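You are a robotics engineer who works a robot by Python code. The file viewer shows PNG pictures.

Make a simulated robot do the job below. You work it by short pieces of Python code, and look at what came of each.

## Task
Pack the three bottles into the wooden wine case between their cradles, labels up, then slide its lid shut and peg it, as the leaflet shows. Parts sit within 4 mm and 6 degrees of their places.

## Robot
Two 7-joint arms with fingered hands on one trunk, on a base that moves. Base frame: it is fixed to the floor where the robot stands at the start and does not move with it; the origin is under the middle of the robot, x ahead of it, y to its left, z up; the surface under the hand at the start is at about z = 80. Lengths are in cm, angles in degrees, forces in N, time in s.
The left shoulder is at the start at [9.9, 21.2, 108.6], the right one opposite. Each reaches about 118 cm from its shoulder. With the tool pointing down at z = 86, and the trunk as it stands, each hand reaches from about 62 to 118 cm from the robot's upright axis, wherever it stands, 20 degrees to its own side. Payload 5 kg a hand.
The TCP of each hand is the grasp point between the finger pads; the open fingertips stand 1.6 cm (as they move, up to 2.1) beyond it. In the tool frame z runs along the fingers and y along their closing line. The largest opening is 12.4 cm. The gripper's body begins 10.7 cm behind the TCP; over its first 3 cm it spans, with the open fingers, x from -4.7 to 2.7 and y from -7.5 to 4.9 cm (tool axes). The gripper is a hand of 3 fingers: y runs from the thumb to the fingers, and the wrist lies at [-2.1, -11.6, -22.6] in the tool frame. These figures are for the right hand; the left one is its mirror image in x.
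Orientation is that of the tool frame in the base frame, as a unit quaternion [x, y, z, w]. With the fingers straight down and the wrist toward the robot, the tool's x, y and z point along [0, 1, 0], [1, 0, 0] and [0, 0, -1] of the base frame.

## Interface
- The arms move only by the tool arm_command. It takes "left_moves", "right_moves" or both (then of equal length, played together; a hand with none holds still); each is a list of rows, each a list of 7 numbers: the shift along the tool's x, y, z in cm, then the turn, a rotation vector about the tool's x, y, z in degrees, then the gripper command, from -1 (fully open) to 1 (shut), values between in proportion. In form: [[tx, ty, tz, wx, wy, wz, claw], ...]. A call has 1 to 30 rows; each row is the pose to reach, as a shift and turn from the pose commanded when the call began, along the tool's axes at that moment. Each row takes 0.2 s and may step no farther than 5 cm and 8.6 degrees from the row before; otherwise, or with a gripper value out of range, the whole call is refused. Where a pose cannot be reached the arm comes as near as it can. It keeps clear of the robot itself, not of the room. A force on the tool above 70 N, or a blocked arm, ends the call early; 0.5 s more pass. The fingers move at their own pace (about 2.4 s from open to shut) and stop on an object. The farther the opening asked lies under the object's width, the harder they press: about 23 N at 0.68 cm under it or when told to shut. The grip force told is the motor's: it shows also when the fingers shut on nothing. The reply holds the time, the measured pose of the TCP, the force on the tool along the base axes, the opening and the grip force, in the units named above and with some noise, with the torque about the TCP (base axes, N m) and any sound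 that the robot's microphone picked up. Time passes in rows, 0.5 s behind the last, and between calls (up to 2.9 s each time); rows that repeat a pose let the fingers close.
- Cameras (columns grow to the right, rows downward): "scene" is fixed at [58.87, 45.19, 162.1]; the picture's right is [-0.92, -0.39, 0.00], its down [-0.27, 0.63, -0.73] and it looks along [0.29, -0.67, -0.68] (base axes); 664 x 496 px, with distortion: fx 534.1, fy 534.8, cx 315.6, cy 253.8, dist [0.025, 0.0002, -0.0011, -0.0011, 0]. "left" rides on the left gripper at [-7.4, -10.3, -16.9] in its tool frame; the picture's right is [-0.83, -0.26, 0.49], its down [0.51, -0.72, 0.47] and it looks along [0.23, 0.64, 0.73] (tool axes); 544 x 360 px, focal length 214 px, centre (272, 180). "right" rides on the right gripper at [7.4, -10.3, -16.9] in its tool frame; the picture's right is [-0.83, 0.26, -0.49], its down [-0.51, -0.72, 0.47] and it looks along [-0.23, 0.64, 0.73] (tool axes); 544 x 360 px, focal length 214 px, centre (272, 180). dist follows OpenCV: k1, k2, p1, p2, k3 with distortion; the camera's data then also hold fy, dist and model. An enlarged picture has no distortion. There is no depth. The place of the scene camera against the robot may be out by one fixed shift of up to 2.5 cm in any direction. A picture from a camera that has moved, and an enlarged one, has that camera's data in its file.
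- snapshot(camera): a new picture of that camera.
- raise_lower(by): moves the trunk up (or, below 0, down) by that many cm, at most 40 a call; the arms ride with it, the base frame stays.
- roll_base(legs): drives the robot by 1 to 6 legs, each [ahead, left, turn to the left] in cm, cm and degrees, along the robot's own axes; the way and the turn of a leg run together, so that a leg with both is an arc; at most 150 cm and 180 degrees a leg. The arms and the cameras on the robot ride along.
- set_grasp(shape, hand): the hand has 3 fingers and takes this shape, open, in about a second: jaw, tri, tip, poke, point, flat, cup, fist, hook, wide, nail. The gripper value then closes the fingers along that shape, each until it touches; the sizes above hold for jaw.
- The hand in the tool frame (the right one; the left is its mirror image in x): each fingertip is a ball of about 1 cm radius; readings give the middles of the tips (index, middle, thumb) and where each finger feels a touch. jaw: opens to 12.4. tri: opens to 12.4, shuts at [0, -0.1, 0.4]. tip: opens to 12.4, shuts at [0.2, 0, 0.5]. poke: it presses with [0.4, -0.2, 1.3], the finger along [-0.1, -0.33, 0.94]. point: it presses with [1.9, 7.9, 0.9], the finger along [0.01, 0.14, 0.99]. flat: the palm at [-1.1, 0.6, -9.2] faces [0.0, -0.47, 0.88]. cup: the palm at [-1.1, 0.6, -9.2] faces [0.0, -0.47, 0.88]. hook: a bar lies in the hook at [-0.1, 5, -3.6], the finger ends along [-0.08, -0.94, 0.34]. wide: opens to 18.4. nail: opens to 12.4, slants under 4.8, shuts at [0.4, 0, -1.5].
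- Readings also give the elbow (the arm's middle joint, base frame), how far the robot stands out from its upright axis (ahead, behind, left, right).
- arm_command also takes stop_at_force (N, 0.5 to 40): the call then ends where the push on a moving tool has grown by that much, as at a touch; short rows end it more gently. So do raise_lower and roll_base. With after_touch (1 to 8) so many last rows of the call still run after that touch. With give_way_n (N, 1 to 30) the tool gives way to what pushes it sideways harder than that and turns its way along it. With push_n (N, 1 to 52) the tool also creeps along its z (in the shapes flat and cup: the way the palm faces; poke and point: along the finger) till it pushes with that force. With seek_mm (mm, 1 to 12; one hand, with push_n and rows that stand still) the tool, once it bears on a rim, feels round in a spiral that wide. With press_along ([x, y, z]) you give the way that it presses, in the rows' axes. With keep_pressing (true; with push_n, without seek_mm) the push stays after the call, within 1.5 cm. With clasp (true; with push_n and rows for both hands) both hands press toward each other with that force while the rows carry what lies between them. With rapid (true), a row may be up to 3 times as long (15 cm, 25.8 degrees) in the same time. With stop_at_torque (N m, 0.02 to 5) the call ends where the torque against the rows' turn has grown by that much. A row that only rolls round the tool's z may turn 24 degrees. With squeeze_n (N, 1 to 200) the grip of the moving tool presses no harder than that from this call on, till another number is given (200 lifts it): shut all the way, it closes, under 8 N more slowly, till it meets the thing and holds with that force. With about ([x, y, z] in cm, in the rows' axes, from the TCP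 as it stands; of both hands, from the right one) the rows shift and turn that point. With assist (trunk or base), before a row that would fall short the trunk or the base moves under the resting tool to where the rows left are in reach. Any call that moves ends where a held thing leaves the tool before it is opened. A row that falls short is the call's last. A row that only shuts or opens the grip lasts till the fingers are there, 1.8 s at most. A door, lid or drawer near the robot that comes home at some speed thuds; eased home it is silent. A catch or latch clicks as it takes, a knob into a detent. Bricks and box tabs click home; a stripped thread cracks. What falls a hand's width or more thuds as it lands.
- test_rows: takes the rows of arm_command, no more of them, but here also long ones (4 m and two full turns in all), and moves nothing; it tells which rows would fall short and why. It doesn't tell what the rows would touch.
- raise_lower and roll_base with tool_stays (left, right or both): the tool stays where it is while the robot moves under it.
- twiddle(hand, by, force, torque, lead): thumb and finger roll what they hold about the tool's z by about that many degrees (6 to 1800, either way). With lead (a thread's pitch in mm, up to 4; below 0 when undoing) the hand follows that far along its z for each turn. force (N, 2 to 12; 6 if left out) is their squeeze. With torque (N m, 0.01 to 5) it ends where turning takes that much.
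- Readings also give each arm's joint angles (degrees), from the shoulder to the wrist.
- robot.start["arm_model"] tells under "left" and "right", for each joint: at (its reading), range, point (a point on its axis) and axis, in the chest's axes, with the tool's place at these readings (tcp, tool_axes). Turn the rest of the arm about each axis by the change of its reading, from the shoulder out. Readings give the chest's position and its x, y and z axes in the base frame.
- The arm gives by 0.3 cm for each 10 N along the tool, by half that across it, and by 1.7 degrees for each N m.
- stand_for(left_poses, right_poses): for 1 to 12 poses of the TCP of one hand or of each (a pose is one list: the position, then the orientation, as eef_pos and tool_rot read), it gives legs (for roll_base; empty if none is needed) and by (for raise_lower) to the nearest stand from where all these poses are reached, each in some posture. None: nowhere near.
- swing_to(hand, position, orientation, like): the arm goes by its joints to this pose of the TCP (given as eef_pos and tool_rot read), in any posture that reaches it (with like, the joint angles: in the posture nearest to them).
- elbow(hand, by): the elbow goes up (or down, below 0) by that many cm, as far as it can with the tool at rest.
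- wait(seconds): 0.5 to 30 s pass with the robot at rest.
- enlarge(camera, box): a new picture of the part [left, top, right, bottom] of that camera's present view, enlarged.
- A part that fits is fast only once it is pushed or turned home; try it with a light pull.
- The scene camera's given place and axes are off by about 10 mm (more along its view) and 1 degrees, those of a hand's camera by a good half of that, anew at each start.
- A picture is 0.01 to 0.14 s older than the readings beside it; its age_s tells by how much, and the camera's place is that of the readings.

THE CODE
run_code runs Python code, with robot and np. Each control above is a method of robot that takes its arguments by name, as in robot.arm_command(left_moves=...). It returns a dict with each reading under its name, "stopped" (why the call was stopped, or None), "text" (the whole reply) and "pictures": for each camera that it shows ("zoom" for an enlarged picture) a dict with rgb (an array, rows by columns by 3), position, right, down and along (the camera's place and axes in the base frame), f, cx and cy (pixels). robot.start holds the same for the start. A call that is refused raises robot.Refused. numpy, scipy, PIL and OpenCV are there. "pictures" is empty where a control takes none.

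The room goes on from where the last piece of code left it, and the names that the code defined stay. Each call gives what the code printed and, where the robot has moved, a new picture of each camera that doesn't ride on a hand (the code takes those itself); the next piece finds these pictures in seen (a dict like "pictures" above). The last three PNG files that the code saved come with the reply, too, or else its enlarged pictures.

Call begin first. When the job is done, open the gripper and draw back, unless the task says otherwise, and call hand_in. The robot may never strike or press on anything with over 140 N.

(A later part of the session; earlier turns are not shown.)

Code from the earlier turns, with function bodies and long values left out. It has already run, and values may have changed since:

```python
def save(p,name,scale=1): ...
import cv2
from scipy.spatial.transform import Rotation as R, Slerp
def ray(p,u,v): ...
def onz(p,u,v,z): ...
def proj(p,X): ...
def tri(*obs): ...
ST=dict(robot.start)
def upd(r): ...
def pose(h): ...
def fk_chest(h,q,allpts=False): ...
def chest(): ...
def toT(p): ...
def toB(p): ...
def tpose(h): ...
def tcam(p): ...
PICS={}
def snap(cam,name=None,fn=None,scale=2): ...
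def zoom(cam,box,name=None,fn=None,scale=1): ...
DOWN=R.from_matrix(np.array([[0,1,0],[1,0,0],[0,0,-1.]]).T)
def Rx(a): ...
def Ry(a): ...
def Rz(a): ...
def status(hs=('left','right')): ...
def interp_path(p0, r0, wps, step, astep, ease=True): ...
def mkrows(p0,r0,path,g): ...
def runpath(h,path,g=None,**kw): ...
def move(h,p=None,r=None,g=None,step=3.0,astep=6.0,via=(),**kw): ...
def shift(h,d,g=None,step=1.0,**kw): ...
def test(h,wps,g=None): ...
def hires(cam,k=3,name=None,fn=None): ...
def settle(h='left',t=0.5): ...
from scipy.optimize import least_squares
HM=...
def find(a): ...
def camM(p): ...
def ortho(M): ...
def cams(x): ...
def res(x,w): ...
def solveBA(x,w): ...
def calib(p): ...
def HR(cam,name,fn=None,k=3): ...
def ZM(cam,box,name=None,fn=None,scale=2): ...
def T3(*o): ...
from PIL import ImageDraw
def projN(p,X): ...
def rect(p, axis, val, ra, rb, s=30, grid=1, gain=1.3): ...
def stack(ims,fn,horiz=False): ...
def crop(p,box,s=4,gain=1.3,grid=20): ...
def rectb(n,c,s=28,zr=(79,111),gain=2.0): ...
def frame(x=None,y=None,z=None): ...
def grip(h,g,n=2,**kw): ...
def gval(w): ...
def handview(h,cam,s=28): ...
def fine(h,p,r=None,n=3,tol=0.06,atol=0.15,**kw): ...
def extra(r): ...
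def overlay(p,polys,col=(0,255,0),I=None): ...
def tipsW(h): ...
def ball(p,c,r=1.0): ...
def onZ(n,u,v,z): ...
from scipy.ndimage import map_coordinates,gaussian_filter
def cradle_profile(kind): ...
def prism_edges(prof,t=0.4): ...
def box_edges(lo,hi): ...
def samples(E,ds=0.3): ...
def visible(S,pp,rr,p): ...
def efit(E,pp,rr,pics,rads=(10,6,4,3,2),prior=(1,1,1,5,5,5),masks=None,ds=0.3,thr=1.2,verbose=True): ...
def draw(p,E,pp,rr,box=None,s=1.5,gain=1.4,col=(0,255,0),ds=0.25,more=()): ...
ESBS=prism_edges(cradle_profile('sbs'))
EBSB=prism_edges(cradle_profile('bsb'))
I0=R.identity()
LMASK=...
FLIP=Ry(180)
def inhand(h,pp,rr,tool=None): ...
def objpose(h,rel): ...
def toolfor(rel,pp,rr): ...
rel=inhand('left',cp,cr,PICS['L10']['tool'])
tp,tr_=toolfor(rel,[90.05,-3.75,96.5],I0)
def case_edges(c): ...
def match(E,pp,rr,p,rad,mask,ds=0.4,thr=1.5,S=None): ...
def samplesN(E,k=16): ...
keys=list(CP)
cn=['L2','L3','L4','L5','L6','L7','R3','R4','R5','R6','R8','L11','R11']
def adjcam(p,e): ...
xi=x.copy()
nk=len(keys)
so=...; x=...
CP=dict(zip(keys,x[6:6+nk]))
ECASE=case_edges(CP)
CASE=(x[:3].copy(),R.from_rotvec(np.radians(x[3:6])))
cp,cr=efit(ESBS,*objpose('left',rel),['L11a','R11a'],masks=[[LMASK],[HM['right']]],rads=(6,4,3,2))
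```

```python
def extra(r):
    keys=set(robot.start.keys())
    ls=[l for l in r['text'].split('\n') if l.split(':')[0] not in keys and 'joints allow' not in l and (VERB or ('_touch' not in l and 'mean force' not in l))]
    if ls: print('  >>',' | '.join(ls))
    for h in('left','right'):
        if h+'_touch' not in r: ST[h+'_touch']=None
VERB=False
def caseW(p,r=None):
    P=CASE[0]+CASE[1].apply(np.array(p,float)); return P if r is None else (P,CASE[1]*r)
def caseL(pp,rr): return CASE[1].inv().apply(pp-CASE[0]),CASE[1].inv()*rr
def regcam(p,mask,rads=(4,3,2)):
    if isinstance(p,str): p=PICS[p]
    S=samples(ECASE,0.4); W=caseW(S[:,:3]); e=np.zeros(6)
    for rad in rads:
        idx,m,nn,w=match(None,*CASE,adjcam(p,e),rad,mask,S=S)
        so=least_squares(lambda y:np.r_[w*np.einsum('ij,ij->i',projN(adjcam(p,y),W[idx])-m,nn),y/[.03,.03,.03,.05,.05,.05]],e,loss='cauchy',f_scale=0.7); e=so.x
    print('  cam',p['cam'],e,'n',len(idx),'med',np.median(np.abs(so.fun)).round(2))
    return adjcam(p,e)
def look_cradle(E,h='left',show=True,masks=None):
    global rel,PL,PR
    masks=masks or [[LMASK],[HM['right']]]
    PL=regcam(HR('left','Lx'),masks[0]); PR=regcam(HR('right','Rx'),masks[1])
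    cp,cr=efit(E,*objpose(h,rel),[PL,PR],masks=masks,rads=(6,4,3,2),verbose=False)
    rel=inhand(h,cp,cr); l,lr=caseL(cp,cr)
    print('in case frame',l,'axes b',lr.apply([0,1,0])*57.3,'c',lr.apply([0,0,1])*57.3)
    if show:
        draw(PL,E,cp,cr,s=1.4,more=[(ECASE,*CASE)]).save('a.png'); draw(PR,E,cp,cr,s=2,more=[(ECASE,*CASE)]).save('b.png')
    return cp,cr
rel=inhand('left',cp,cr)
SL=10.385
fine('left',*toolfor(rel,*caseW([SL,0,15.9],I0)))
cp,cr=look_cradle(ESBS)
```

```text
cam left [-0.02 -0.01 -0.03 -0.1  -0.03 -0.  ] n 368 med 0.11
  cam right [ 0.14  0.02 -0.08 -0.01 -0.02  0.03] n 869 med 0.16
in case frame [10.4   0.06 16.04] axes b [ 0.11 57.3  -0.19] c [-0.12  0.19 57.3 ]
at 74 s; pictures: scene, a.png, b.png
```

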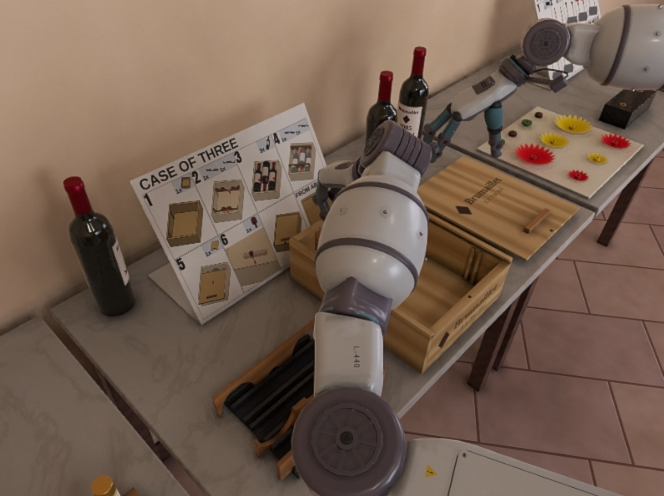

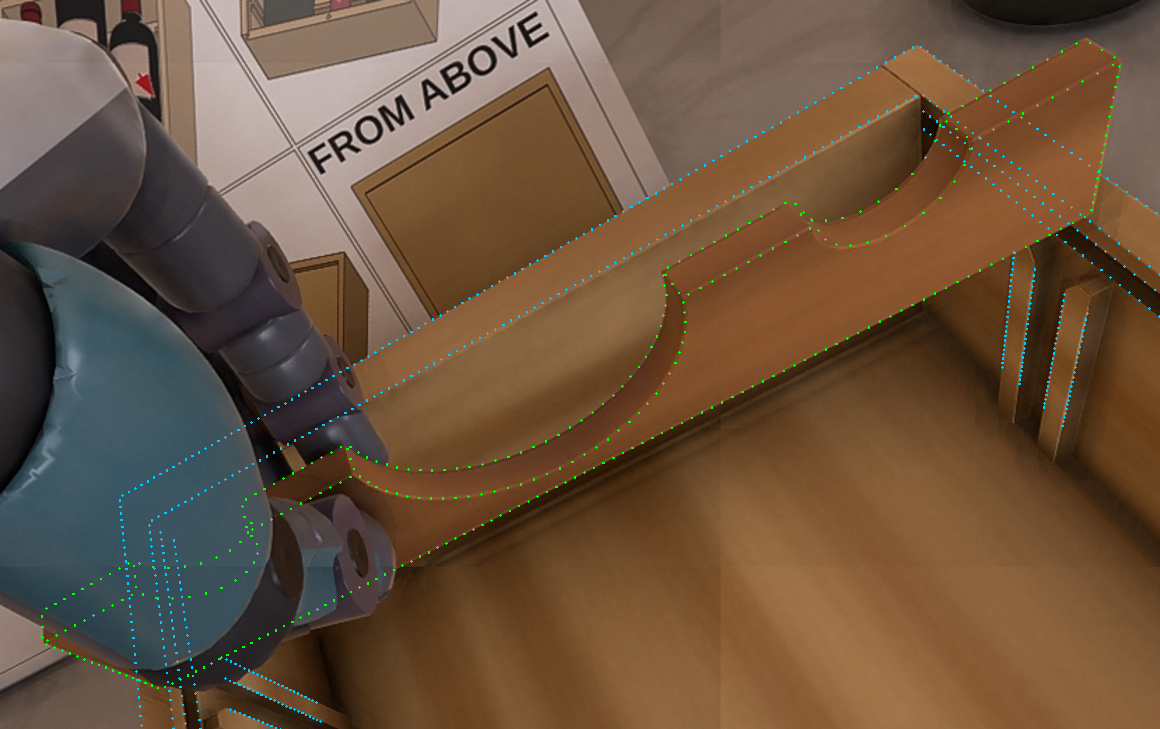

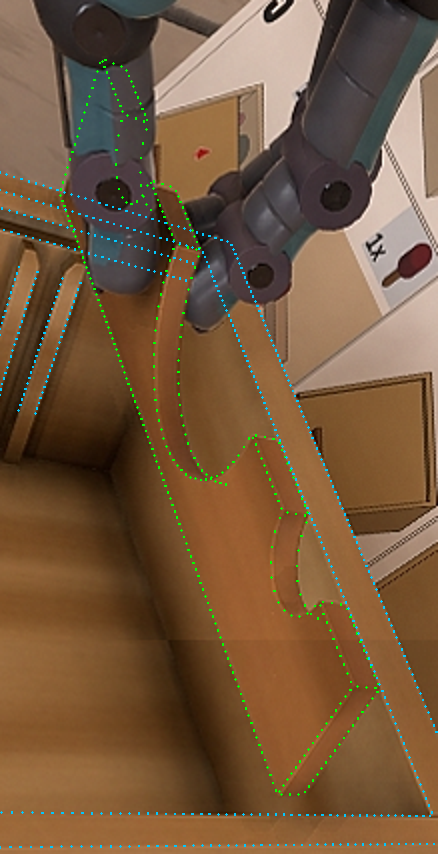

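```python
tp,tr_=toolfor(rel,*caseW([SL,0,12.0],I0))
move('left',tp,tr_,step=0.3,stop_at_force=3); status('left')
cp,cr=look_cradle(ESBS)
```

```text
left p [90.08  1.27 90.9 ] rv/DOWN [-1.8  -2.65 -0.83] F [ 0.42 -0.8   0.  ] T [ 0.06 -0.01 -0.01] open 0.49 grip 15.7
    q [118.3, 28.1, -74.4, 90.9, 49.8, -80.3, 60.4] elbow [ 53.46  40.47 103.98]
  cam left [-0.09 -0.05 -0.   -0.17 -0.12 -0.08] n 327 med 0.17
  cam right [ 0.12 -0.05 -0.09 -0.02  0.    0.01] n 855 med 0.17
in case frame [10.27 -0.02 12.09] axes b [-0.24 57.3   0.03] c [ 0.06 -0.03 57.3 ]
at 78 s; pictures: scene, a.png, b.png
```

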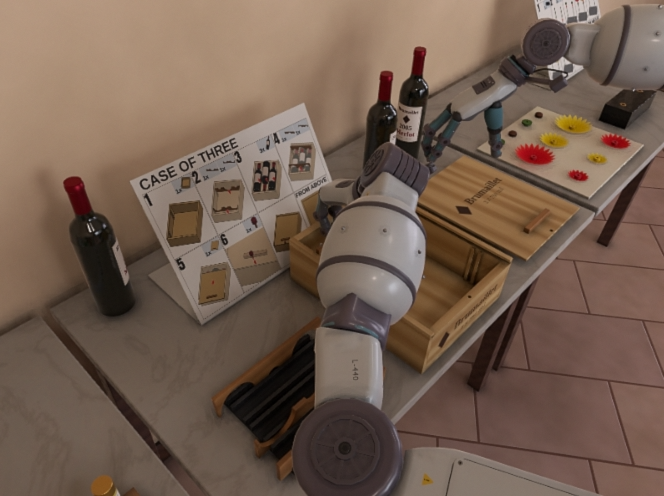

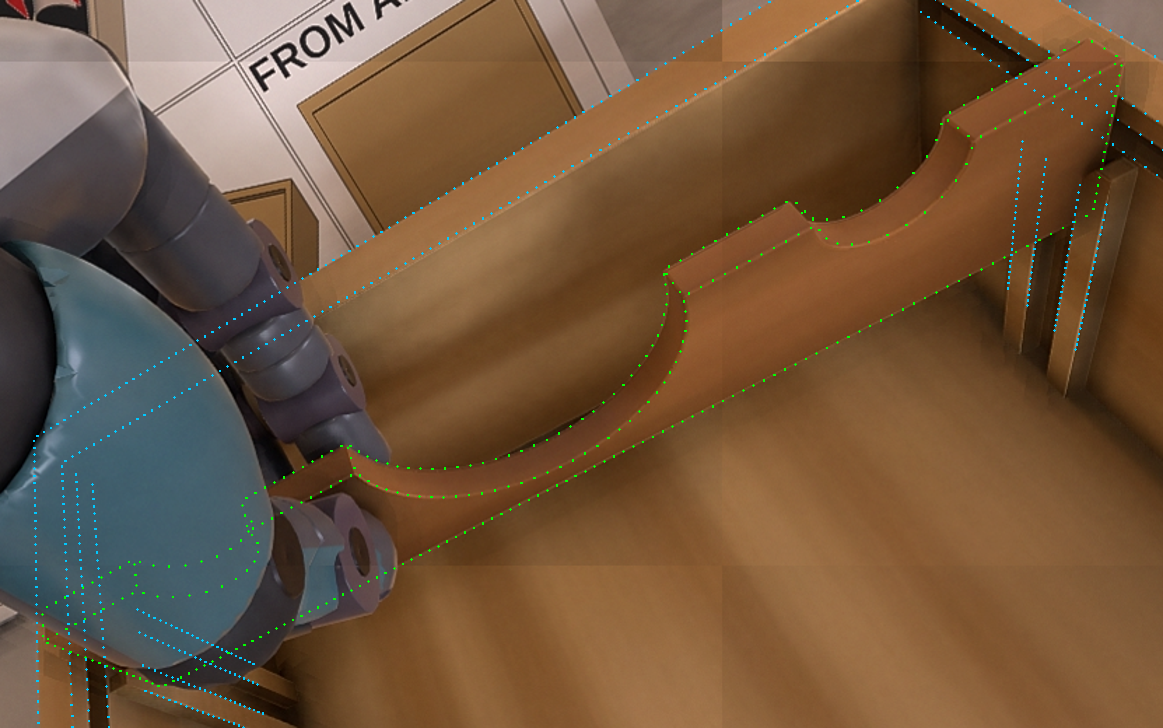

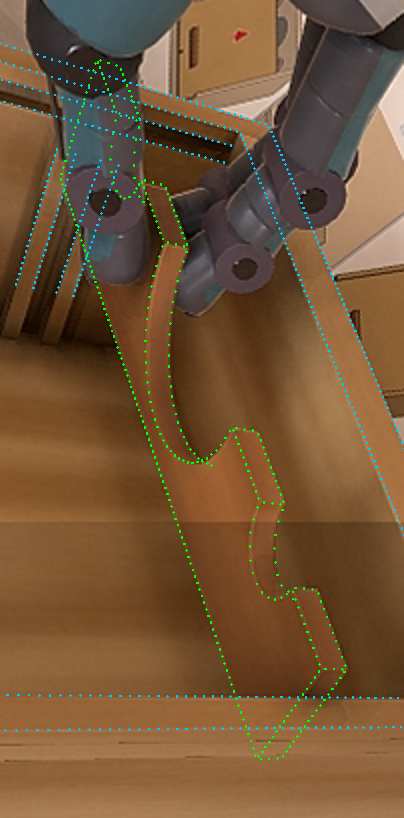

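```python
shift('left',[0.03,0,-1.0],step=0.3,stop_at_force=3)
grip('left',1,3,squeeze_n=4)
p0,r0=tpose('left'); piv=np.array([0.35,0,0.4]); c0=p0+r0.apply(piv)
path=[]
for t in np.linspace(0,1,12)[1:]:
    rr=Ry(-17.5*t)*r0; path.append((c0+[0,0,-1.5*t]-rr.apply(piv),rr))
runpath('left',path,stop_at_force=3); status('left'); print(ST['left_touch'])
cp,cr=efit(ESBS,*caseW([SL,0,9.6],I0),[regcam(HR('left','Lx'),[LMASK]),regcam(HR('right','Rx'),[HM['right']])],masks=[[LMASK],[HM['right']]]); print(caseL(cp,cr)[0])
crop('Rx',(540,0,900,480),2.2,grid=0).save('a.png')
```

```text
left opening 0.32 grip 4.2 tips [[-0.89, 1.23, 0.5], [1.67, 1.19, 0.53], [0.02, -1.29, 0.42]] 
left p [89.89  1.38 88.32] rv/DOWN [ -1.84 -20.33  -1.17] F [-1.15 -0.35 -0.1 ] T [0.01 0.04 0.03] open 0.3 grip 3.8
    q [113.0, 32.3, -77.7, 101.6, 27.6, -73.7, 71.6] elbow [ 51.2  43.6 100.3]
[[-0.72, 0.58, 0.29], [1.56, 0.54, 0.33], [0.02, -0.48, 0.76]]
  cam left [-0.01  0.01 -0.03 -0.11 -0.01  0.01] n 333 med 0.22
  cam right [ 0.12 -0.01 -0.09 -0.04 -0.01  0.  ] n 812 med 0.16
fit [90.04 -3.76 89.09] rv [ 1.43 -1.8   0.02] n [194, 273] med 0.4
[10.29 -0.05  9.2 ]
at 83 s; pictures: scene, a.png
```

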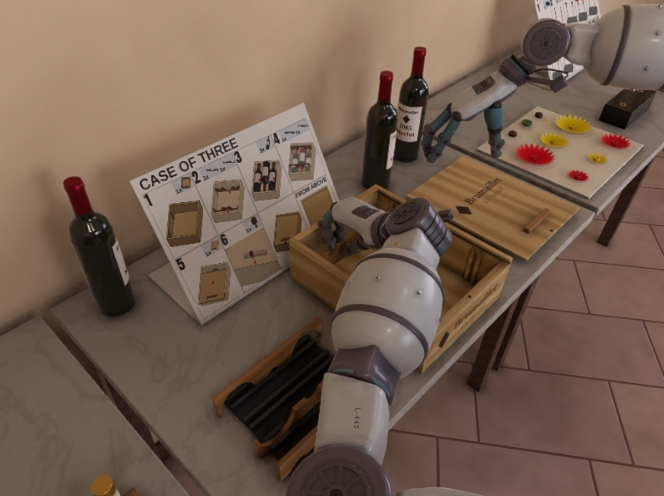

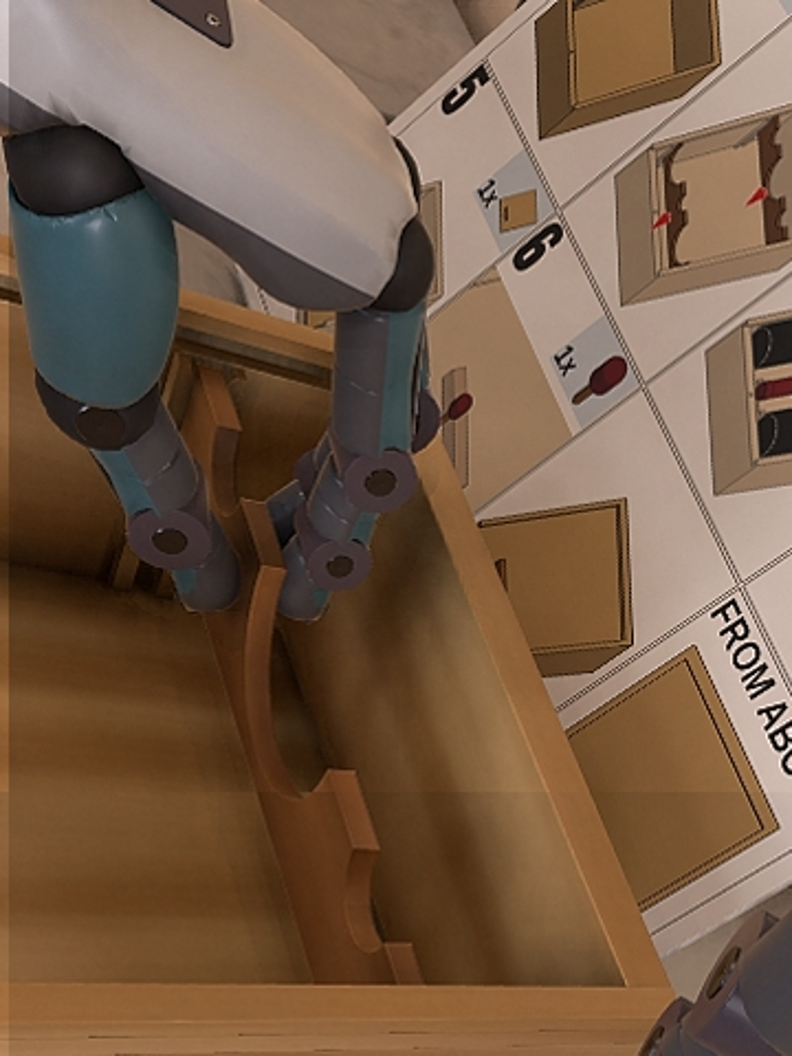

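```python
r=upd(robot.elbow(hand='left',by=7)); extra(r); status('left')
p0,r0=tpose('left')
move('left',[89.92,1.36,p0[2]-4.5],r0,step=0.3,stop_at_force=2.5); status('left'); print(ST['left_touch'])
cp,cr=efit(ESBS,*caseW([SL,0,5.15],I0),[regcam(HR('left','Lx'),[LMASK]),regcam(HR('right','Rx'),[HM['right']])],masks=[[LMASK],[HM['right']]]); print(caseL(cp,cr)[0])
crop('Rx',(440,0,900,480),2.2,grid=0).save('a.png'); save(PICS['Lx'],'b.png')
```

```text
left p [89.9   1.28 88.43] rv/DOWN [ -1.84 -20.33  -1.17] F [-0.83  0.21 -0.5 ] T [0.03 0.06 0.  ] open 0.27 grip 3.7
    q [124.4, 33.1, -92.3, 101.7, 32.2, -68.6, 81.1] elbow [ 51.76  44.29 107.85]
  >> stopped in row 11 (left hand): the force on the tool changed by as much as was asked; the commanded pose now lies on the row's line, as far along as the tool got
STOPPED: stopped in row 11 (left hand): the force on the tool changed by as much as was asked; the commanded pose now lies on the row's line, as far along as the tool got
  off by [-0.01  0.05  2.09] 0.1
left p [89.91  1.41 86.02] rv/DOWN [ -1.84 -20.34  -1.26] F [-0.06 -0.67 -0.6 ] T [0.01 0.08 0.  ] open 0.34 grip 4.0
    q [122.2, 33.1, -92.2, 101.4, 30.0, -68.0, 81.6] elbow [ 51.99  44.16 106.  ]
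STOPPED stopped in row 11 (left hand): the force on the tool changed by as much as was asked; the commanded pose now lies on the row's line, as far along as the tool got
[[-0.76, 0.67, 0.41], [1.56, 0.44, 0.19], [-0.05, -0.58, 0.67]]
  cam left [-0.07 -0.07 -0.1  -0.04 -0.   -0.08] n 325 med 0.23
  cam right [ 0.12 -0.03 -0.08 -0.04 -0.    0.  ] n 806 med 0.18
fit [90.19 -3.78 85.17] rv [-1.28 -3.18 -0.71] n [102, 193] med 0.57
[10.44 -0.06  5.28]
at 87 s; pictures: scene, a.png, b.png
```

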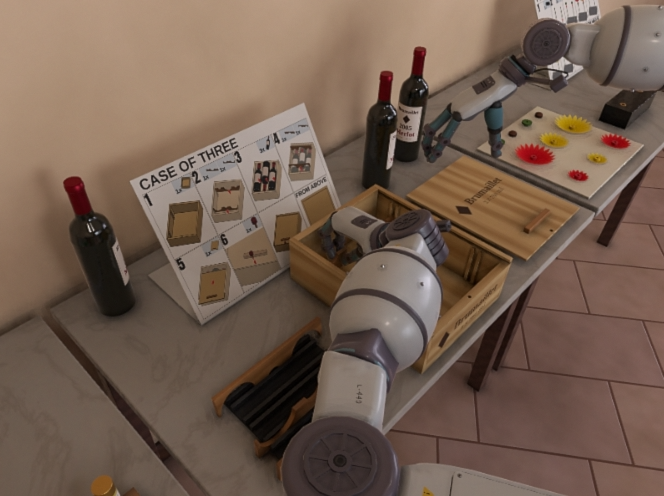

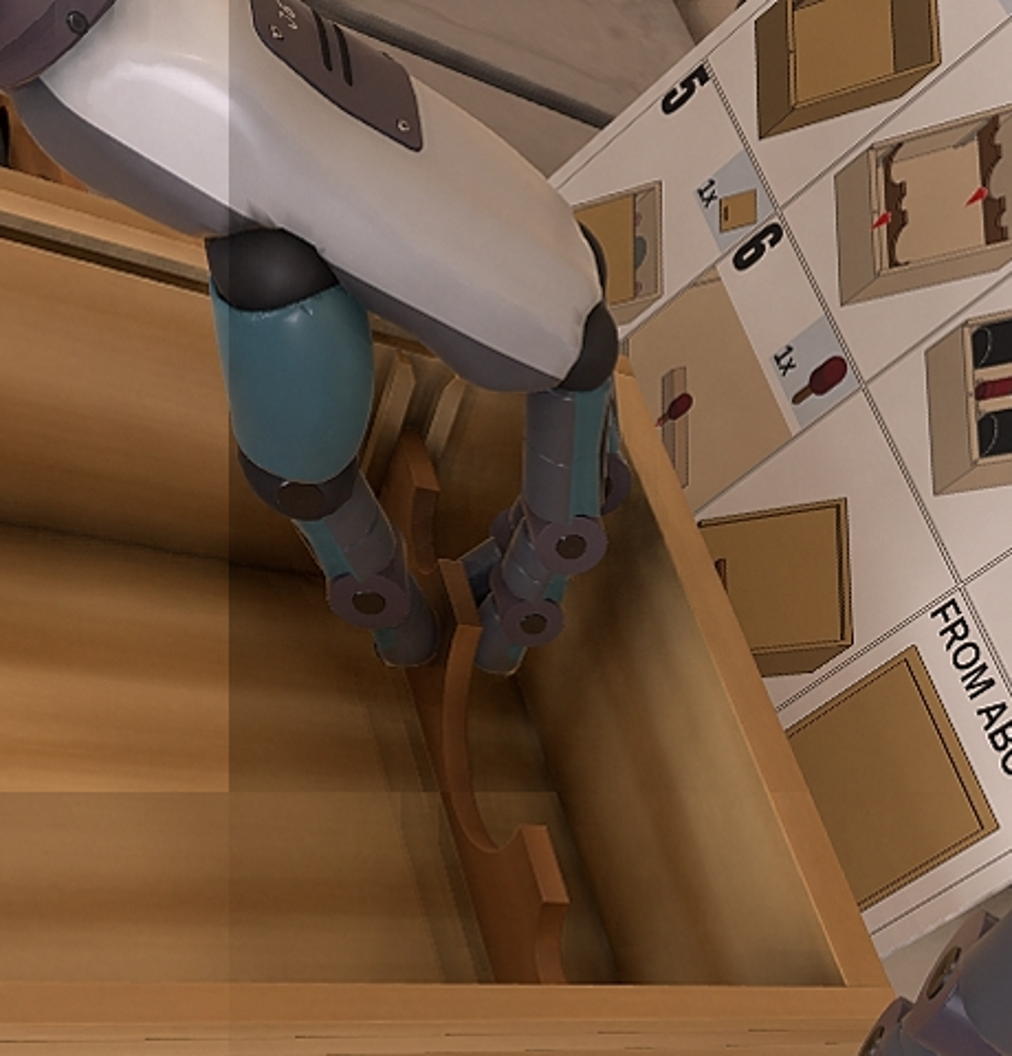

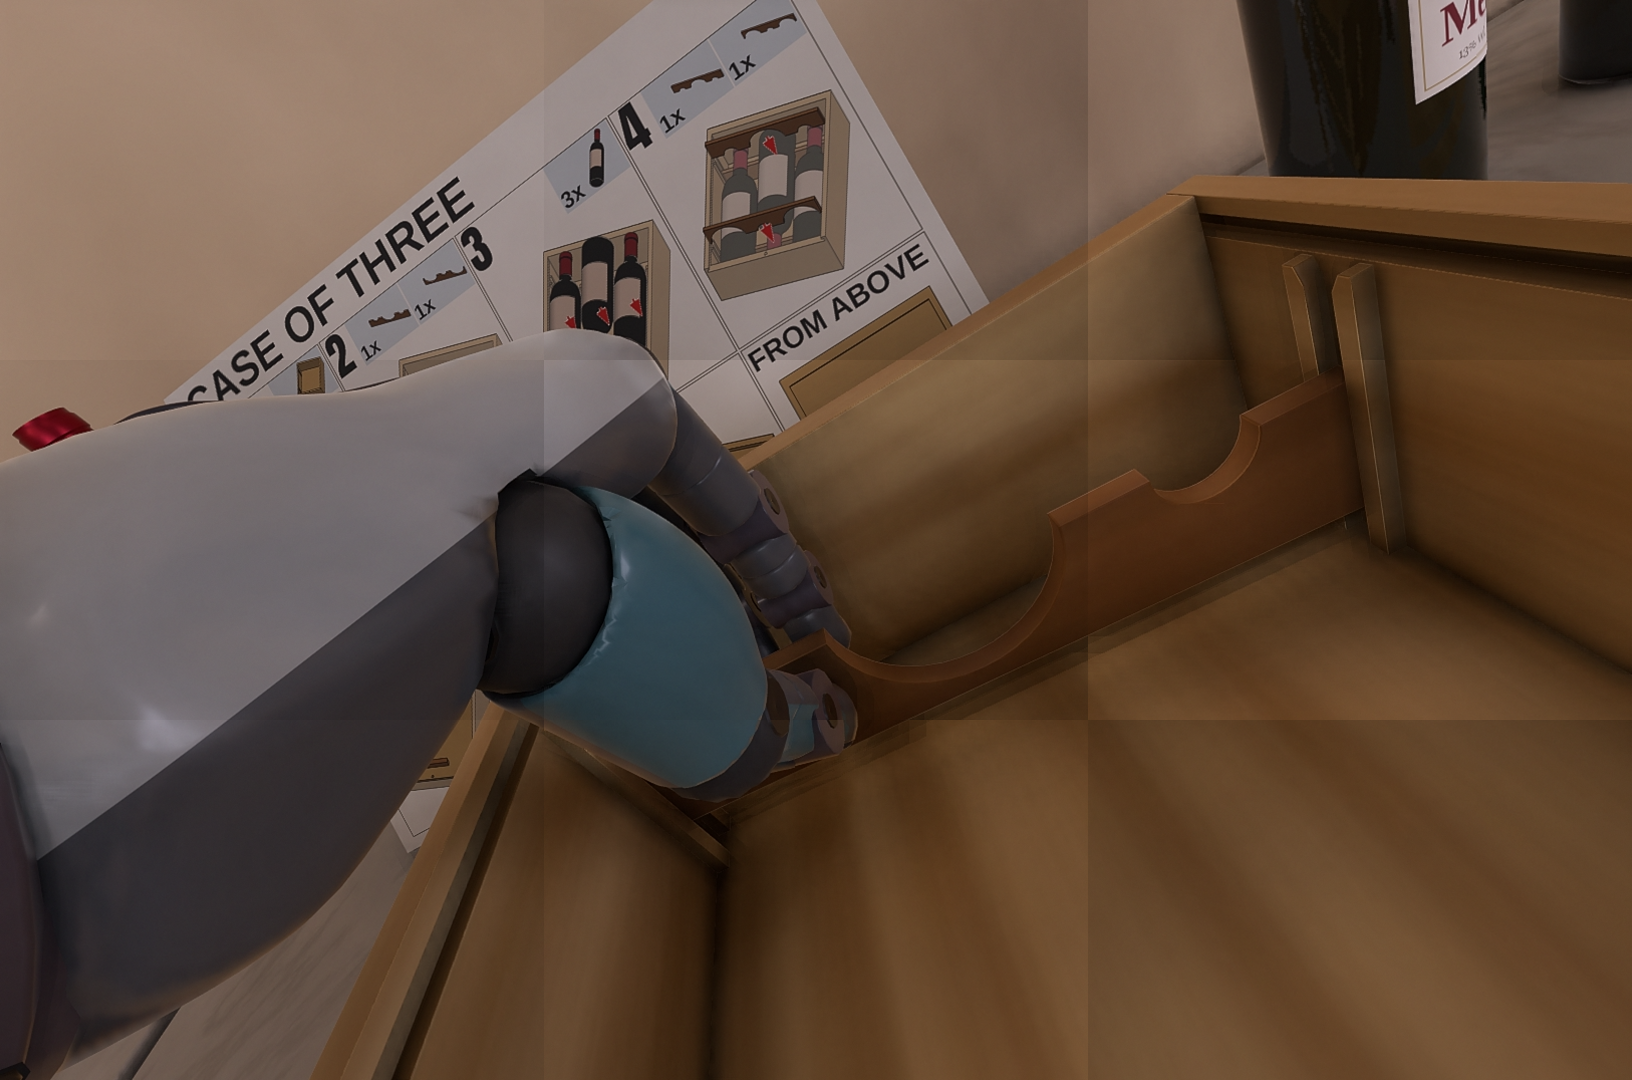

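```python
VERB=True
p0,r0=tpose('left')
move('left',[89.9,1.36,84.1],r0,step=0.2,stop_at_force=3.5); status('left'); print(ST['left_touch'])
VERB=False
p0,_=tpose('left')
cp,cr=efit(ESBS,*caseW([SL,0,p0[2]-79.1],I0),[regcam(HR('left','Lx'),[LMASK]),regcam(HR('right','Rx'),[HM['right']])],masks=[[LMASK],[HM['right']]]); print(caseL(cp,cr)[0])
draw('Lx',ESBS,cp,cr,s=1.4).save('b.png')
```

```text
>> left_touch: [[-0.76, 0.47, 0.24], [1.61, 0.49, 0.3], [0.0, -0.49, 0.7]]
left p [90.04  1.46 84.28] rv/DOWN [ -2.   -20.36  -1.17] F [ 0.57 -2.25  1.5 ] T [-0.01  0.05 -0.01] open 0.52 grip 4.3
    q [120.6, 33.1, -92.3, 101.0, 28.3, -67.4, 82.1] elbow [ 51.78  44.19 104.73]
[[-0.76, 0.47, 0.24], [1.61, 0.49, 0.3], [0.0, -0.49, 0.7]]
  cam left [-0.    0.03 -0.15 -0.03 -0.01  0.06] n 286 med 0.23
  cam right [ 0.09 -0.01 -0.11 -0.03  0.03  0.01] n 762 med 0.22
fit [90.03 -3.67 85.1 ] rv [ 0.12 -1.78 -0.36] n [193, 253] med 0.4
[10.28  0.05  5.22]
at 90 s; pictures: scene, b.png
```

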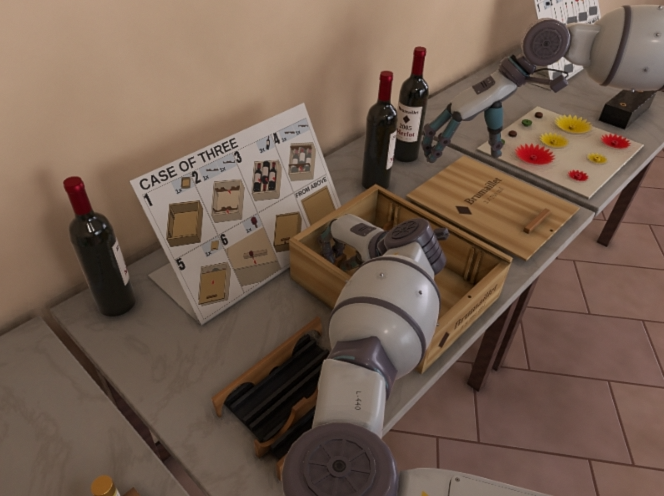

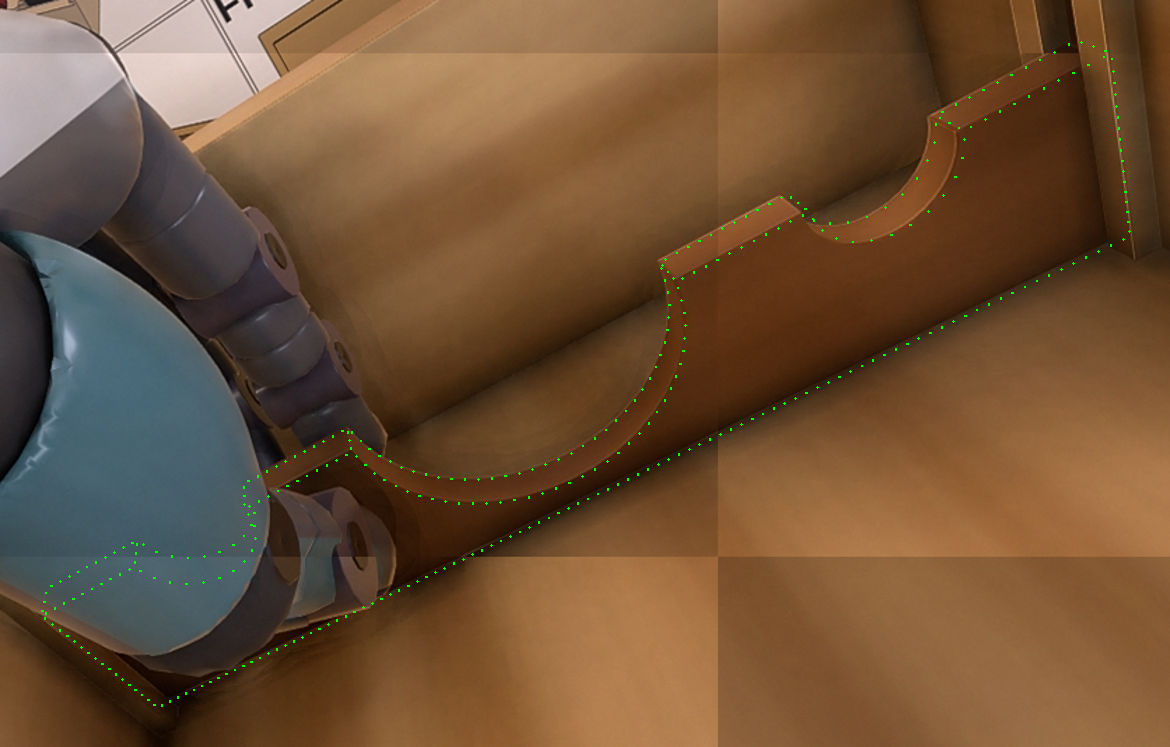

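```python
VERB=True
grip('left',gval(1.5),4,squeeze_n=15)
shift('left',[-0.15,0,2.5],step=0.4,stop_at_force=4); status('left')
VERB=False
shift('left',[-1,0,9],step=1.5)
move('left',[80,4,100],DOWN); settle()
PL=regcam(HR('left','Lx','a.png'),[LMASK]); PR=regcam(HR('right','Rx'),[HM['right']])
cp,cr=efit(ESBS,*caseW([SL,0,5.2],I0),[PL,PR],masks=[[LMASK],[HM['right']]],rads=(4,3,2)); print(caseL(cp,cr)[0])
move('left',[71.55,30.9,89],DOWN,via=[([75,22,99],DOWN)]); fine('left',[71.55,30.9,88],DOWN,n=2)
HR('left','Lx','b.png'); 
efit(EBSB,[71.55,28.35,84.85],I0,['Lx','L7','L8'],rads=(5,3,2),masks=[[LMASK],[HM['left']],[HM['left']]],prior=(.3,.3,.1,1,3,1))
```

```text
>> left_mean force: [-0.33, -0.14, 0.05] | right_mean force: [-0.03, -0.02, 0.01]
left opening 1.3 grip 0.1 tips [[-0.81, 1.77, 0.54], [1.62, 1.66, 0.55], [0.02, -1.89, 0.47]] 
left p [89.92  1.4  86.46] rv/DOWN [ -1.84 -20.33  -1.17] F [0.11 0.26 1.2 ] T [0.01 0.   0.02] open 1.3 grip 0.0
    q [122.2, 33.2, -91.7, 101.6, 30.2, -68.4, 81.2] elbow [ 51.67  44.15 106.22]
  cam left [ 0.09  0.02 -0.05 -0.02 -0.1  -0.02] n 539 med 0.16
  cam right [ 0.13 -0.   -0.09 -0.02 -0.01  0.04] n 882 med 0.16
fit [90.15 -3.64 85.  ] rv [-0.51 -0.18 -0.13] n [274, 257] med 0.21
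[10.4   0.08  5.11]
fit [71.57 28.3  84.58] rv [ 0.35 -0.22  0.13] n [168, 269, 310] med 0.36
at 104 s; pictures: scene, a.png, b.png
```

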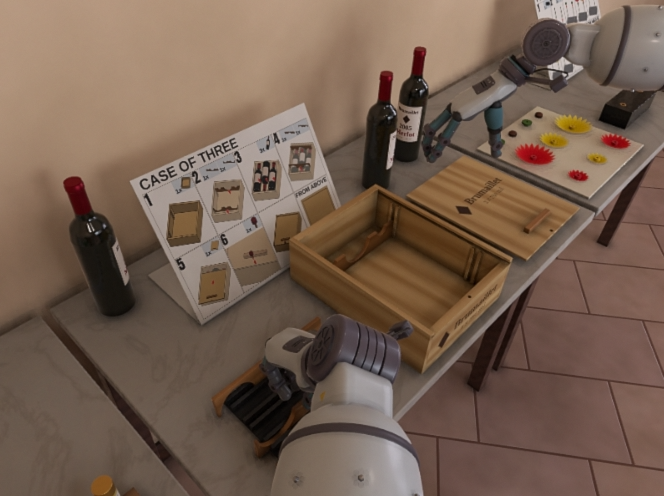

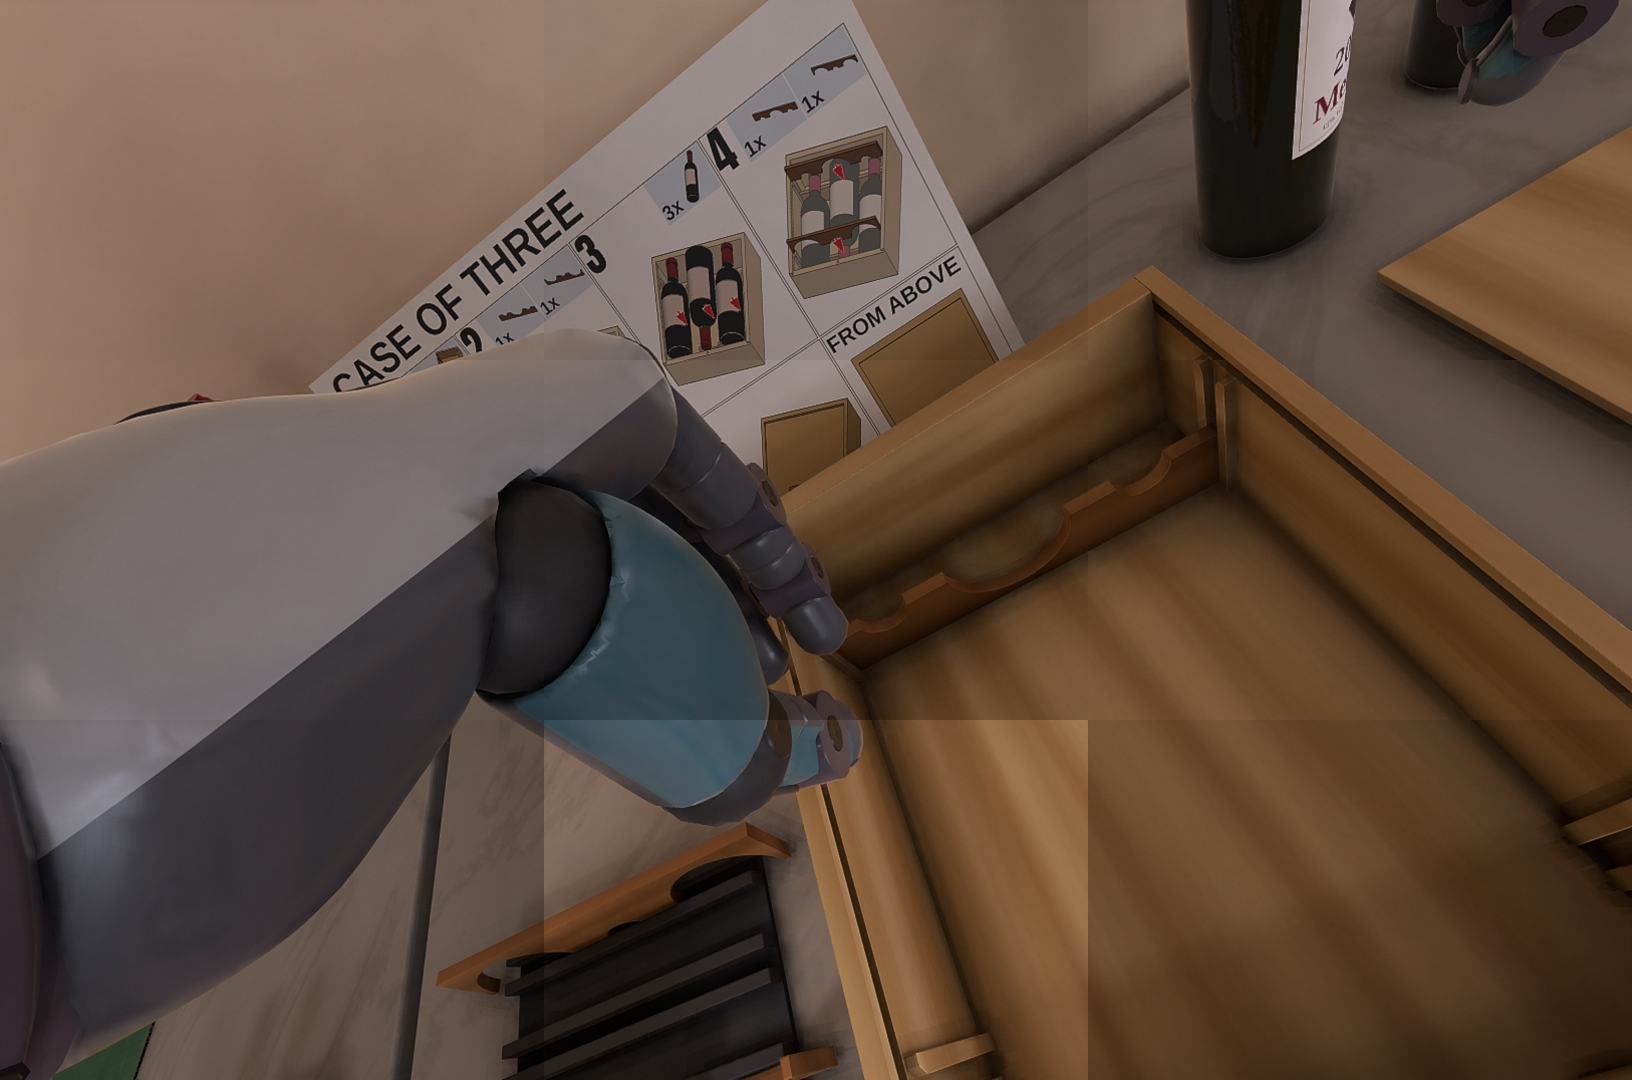

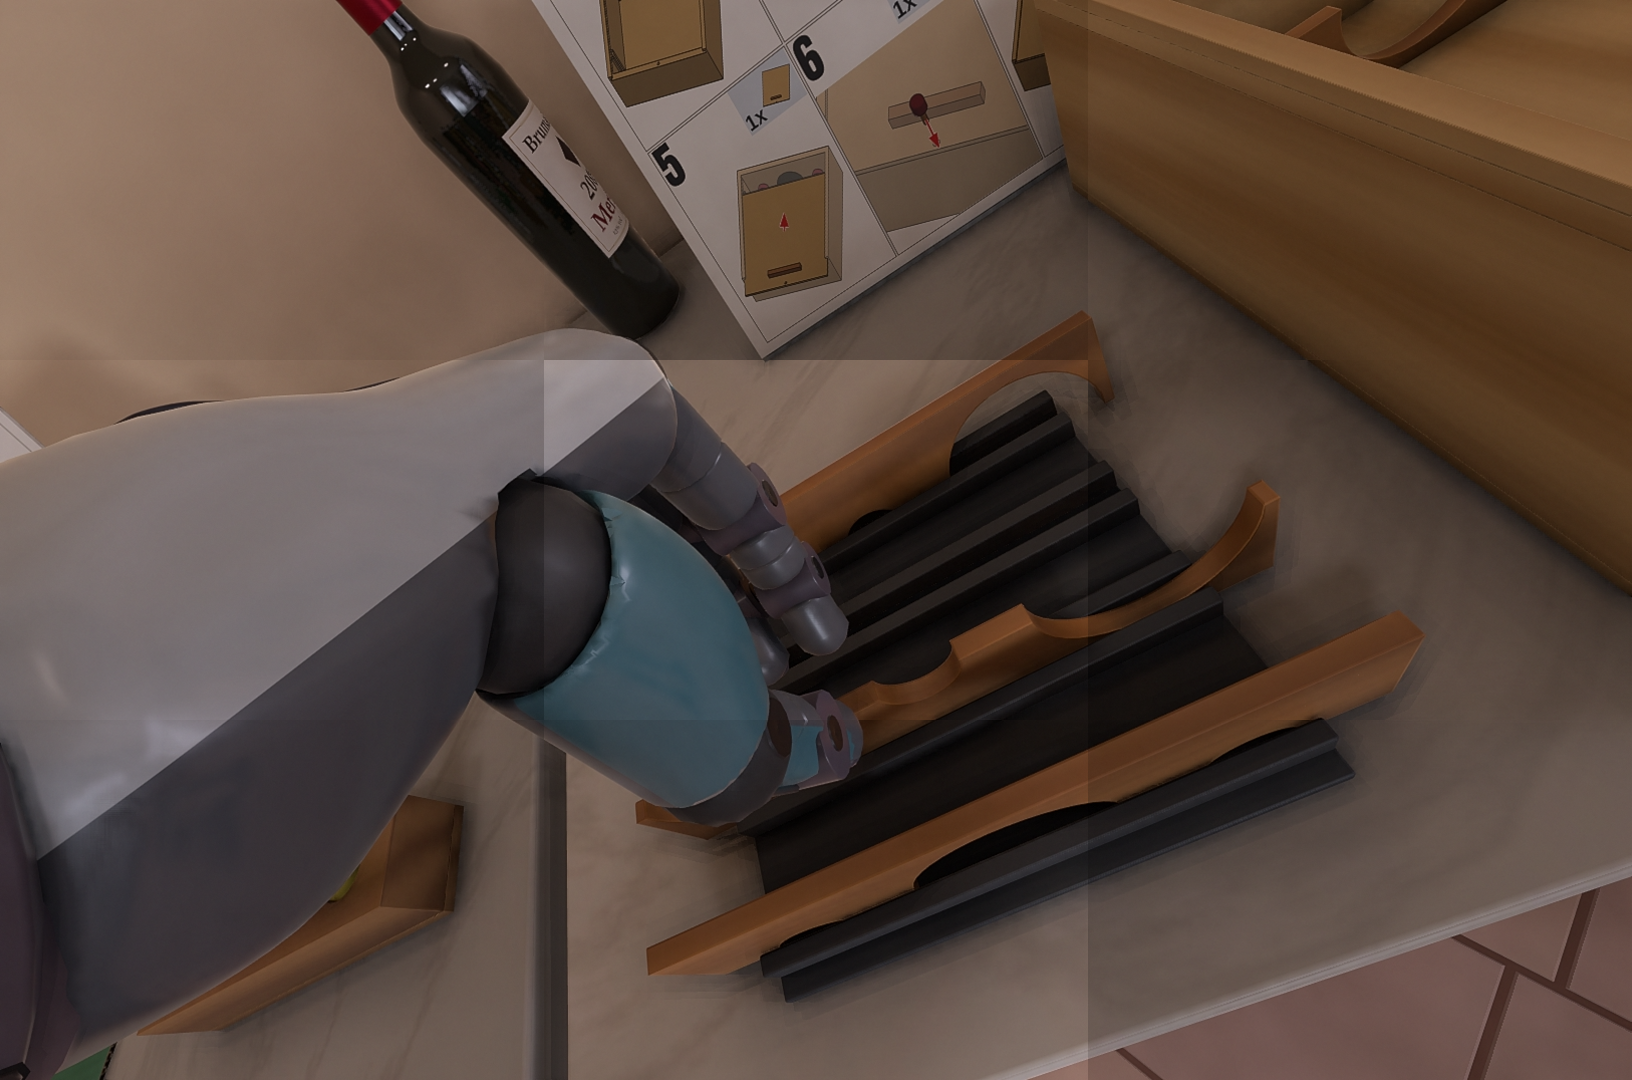

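```python
grip('left',gval(2.0),2)
fine('left',[71.62,30.62,87],DOWN,n=2)
move('left',[71.62,30.62,83.85],DOWN,step=0.5,stop_at_force=3); fine('left',[71.62,30.62,83.85],DOWN,n=1,stop_at_force=3); status('left')
grip('left',1,5,squeeze_n=18); print(ST['left_touch'])
rel=inhand('left',np.array([71.6,28.35,84.7]),I0)
shift('left',[0,0,2.5],step=0.5); shift('left',[0,0,10.5],step=2)
HR('left','Lx'); cp,cr=efit(EBSB,*objpose('left',rel),['Lx'],masks=[[LMASK]]); rel=inhand('left',cp,cr)
tp,tr_=toolfor(rel,*caseW([-SL,0,16.3],I0))
test('left',[(tp+[0,0,1.5],tr_),(tp+[0,0,-5],tr_),(tp+[0,0,-11],Ry(12)*tr_)])
test('right',[([70,-32,99],Rz(60)*DOWN)])
draw('Lx',EBSB,cp,cr).save('a.png')
```

```text
left opening 1.87 grip 0.2 tips [[-0.79, 1.9, 0.45], [1.68, 2.0, 0.47], [0.0, -2.03, 0.42]] 
left p [71.43 30.45 83.87] rv/DOWN [0.22 0.13 0.09] F [-0.56  0.32  0.1 ] T [ 0.02 -0.02  0.02] open 1.87 grip 0.0
    q [122.1, 70.0, -88.8, 121.2, 56.7, -66.9, 58.3] elbow [ 29.39  64.9  107.71]
left opening 0.22 grip 18.0 tips [[-0.79, 1.11, 0.55], [1.59, 1.09, 0.39], [-0.04, -1.17, 0.45]] 
[[-0.78, 0.41, 0.49], [1.6, 0.39, 0.4], [0.05, -0.43, 0.4]]
fit [71.9  28.37 97.38] rv [2.39 2.73 1.02] n [149] med 0.54
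every row is in reach
left fingertips at the last pose, as now bent (base frame): [[64.1, -28.0, 84.0], [65.1, -25.9, 84.0], [62.4, -26.5, 84.4]]
every row is in reach
right fingertips at the last pose, as now bent (base frame): [[58.2, -50.5, 98.7], [59.8, -52.4, 98.6], [47.6, -60.0, 98.9]]
at 114 s; pictures: scene, a.png
```

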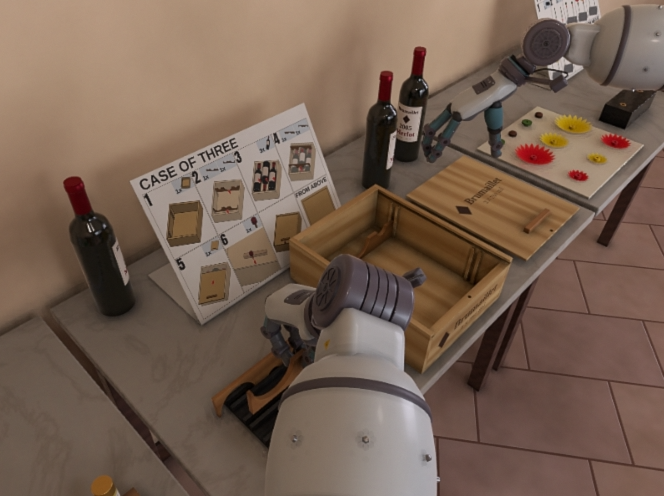

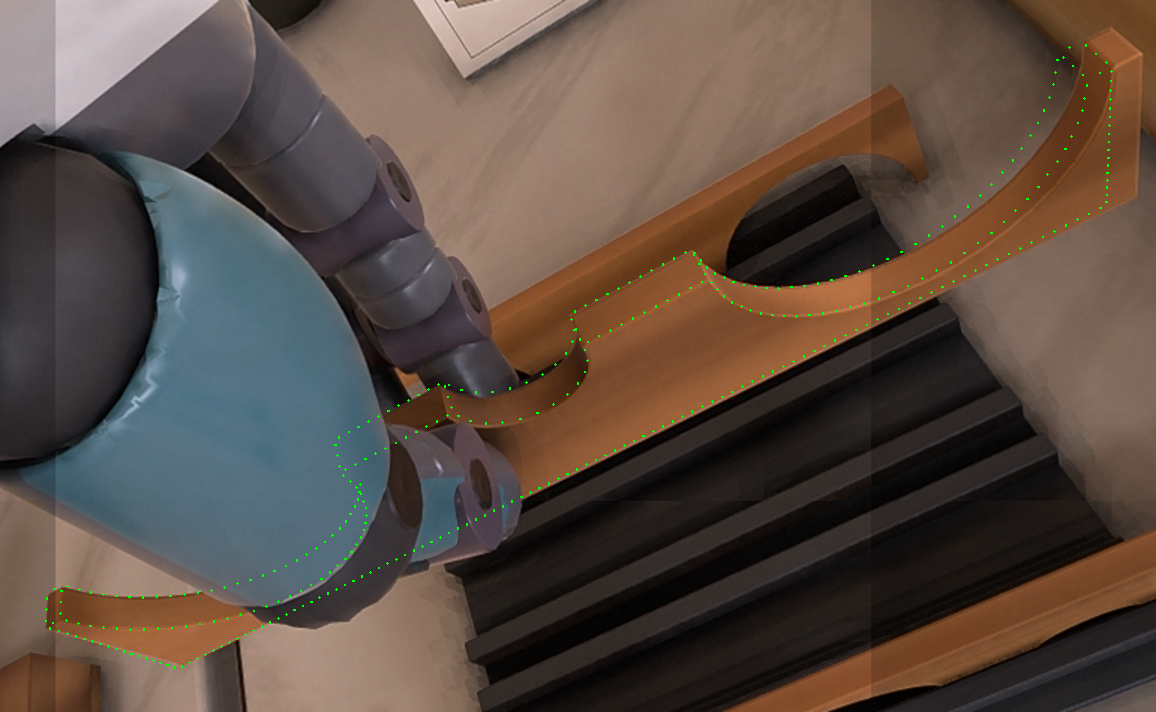

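```python
def score(E,pp,rr,pics,masks):
    S=samples(E,0.3); tot=0
    for p,mk in zip(pics,masks):
        p=PICS[p] if isinstance(p,str) else p
        idx,m,nn,w=match(None,pp,rr,p,2,mk,S=S)
        if len(idx): d=np.einsum('ij,ij->i',projN(p,pp+rr.apply(S[idx,:3]))-m,nn); tot+=np.sum(w*np.exp(-d*d/1.0))
    return tot
def mfit(E,pp,rr,pics,masks,piv=None,yaws=(-3,0,3),rolls=(-2,0,2),**kw):
    best=None; piv=np.array(pp if piv is None else piv,float)
    for a in yaws:
        for b in rolls:
            d=Rz(a)*Rx(b); q=efit(E,piv+d.apply(pp-piv),d*rr,pics,masks=masks,verbose=False,**kw); s=score(E,*q,pics,masks)
            if best is None or s>best[0]: best=(s,q)
    print('mfit',best[1][0],best[1][1].as_rotvec(degrees=True),'score',round(best[0]))
    return best[1]
cp,cr=mfit(EBSB,tpose('left')[0]+[0.1,-2.2,0.85],I0,['Lx'],[[LMASK]],piv=tpose('left')[0]); rel=inhand('left',cp,cr)
draw('Lx',EBSB,cp,cr).save('c.png')
tp,tr_=toolfor(rel,*caseW([-SL,0,16.5],I0))
move('left',tp+[0,0,1.5],tr_,step=2.5); move('left',tp,tr_,step=1)
move('right',[70,-32,101],Rz(60)*DOWN); settle(); status()
cp,cr=look_cradle(EBSB)
```

```text
mfit [71.55 28.37 97.9 ] [-0.15  2.36 -0.58] score 162
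left p [69.33 -1.59 95.45] rv/DOWN [ 0.08 -1.72  0.82] F [ 0.48 -0.67  0.  ] T [ 0.01 -0.01 -0.01] open 0.18 grip 17.8
    q [132.7, 33.3, -86.0, 120.3, 59.9, -92.0, 86.4] elbow [ 51.53  44.53 114.41]
right p [ 69.85 -32.1  101.03] rv/DOWN [ 0.17  0.03 59.8 ] F [-0.39 -0.91 -0.2 ] T [-0.01  0.03 -0.02] open 12.28 grip 0.0
    q [-18.7, 111.4, 64.2, 104.5, 121.5, -61.3, -30.3] elbow [ 27.35 -64.77 119.7 ]
  cam left [-0.04  0.01  0.01 -0.01 -0.03  0.01] n 890 med 0.23
  cam right [ 0.16 -0.02 -0.07 -0.07  0.01  0.01] n 836 med 0.16
in case frame [-10.45   0.    16.51] axes b [-0.63 57.28  1.26] c [-0.13 -1.26 57.29]
at 122 s; pictures: scene, c.png, a.png, b.png
```

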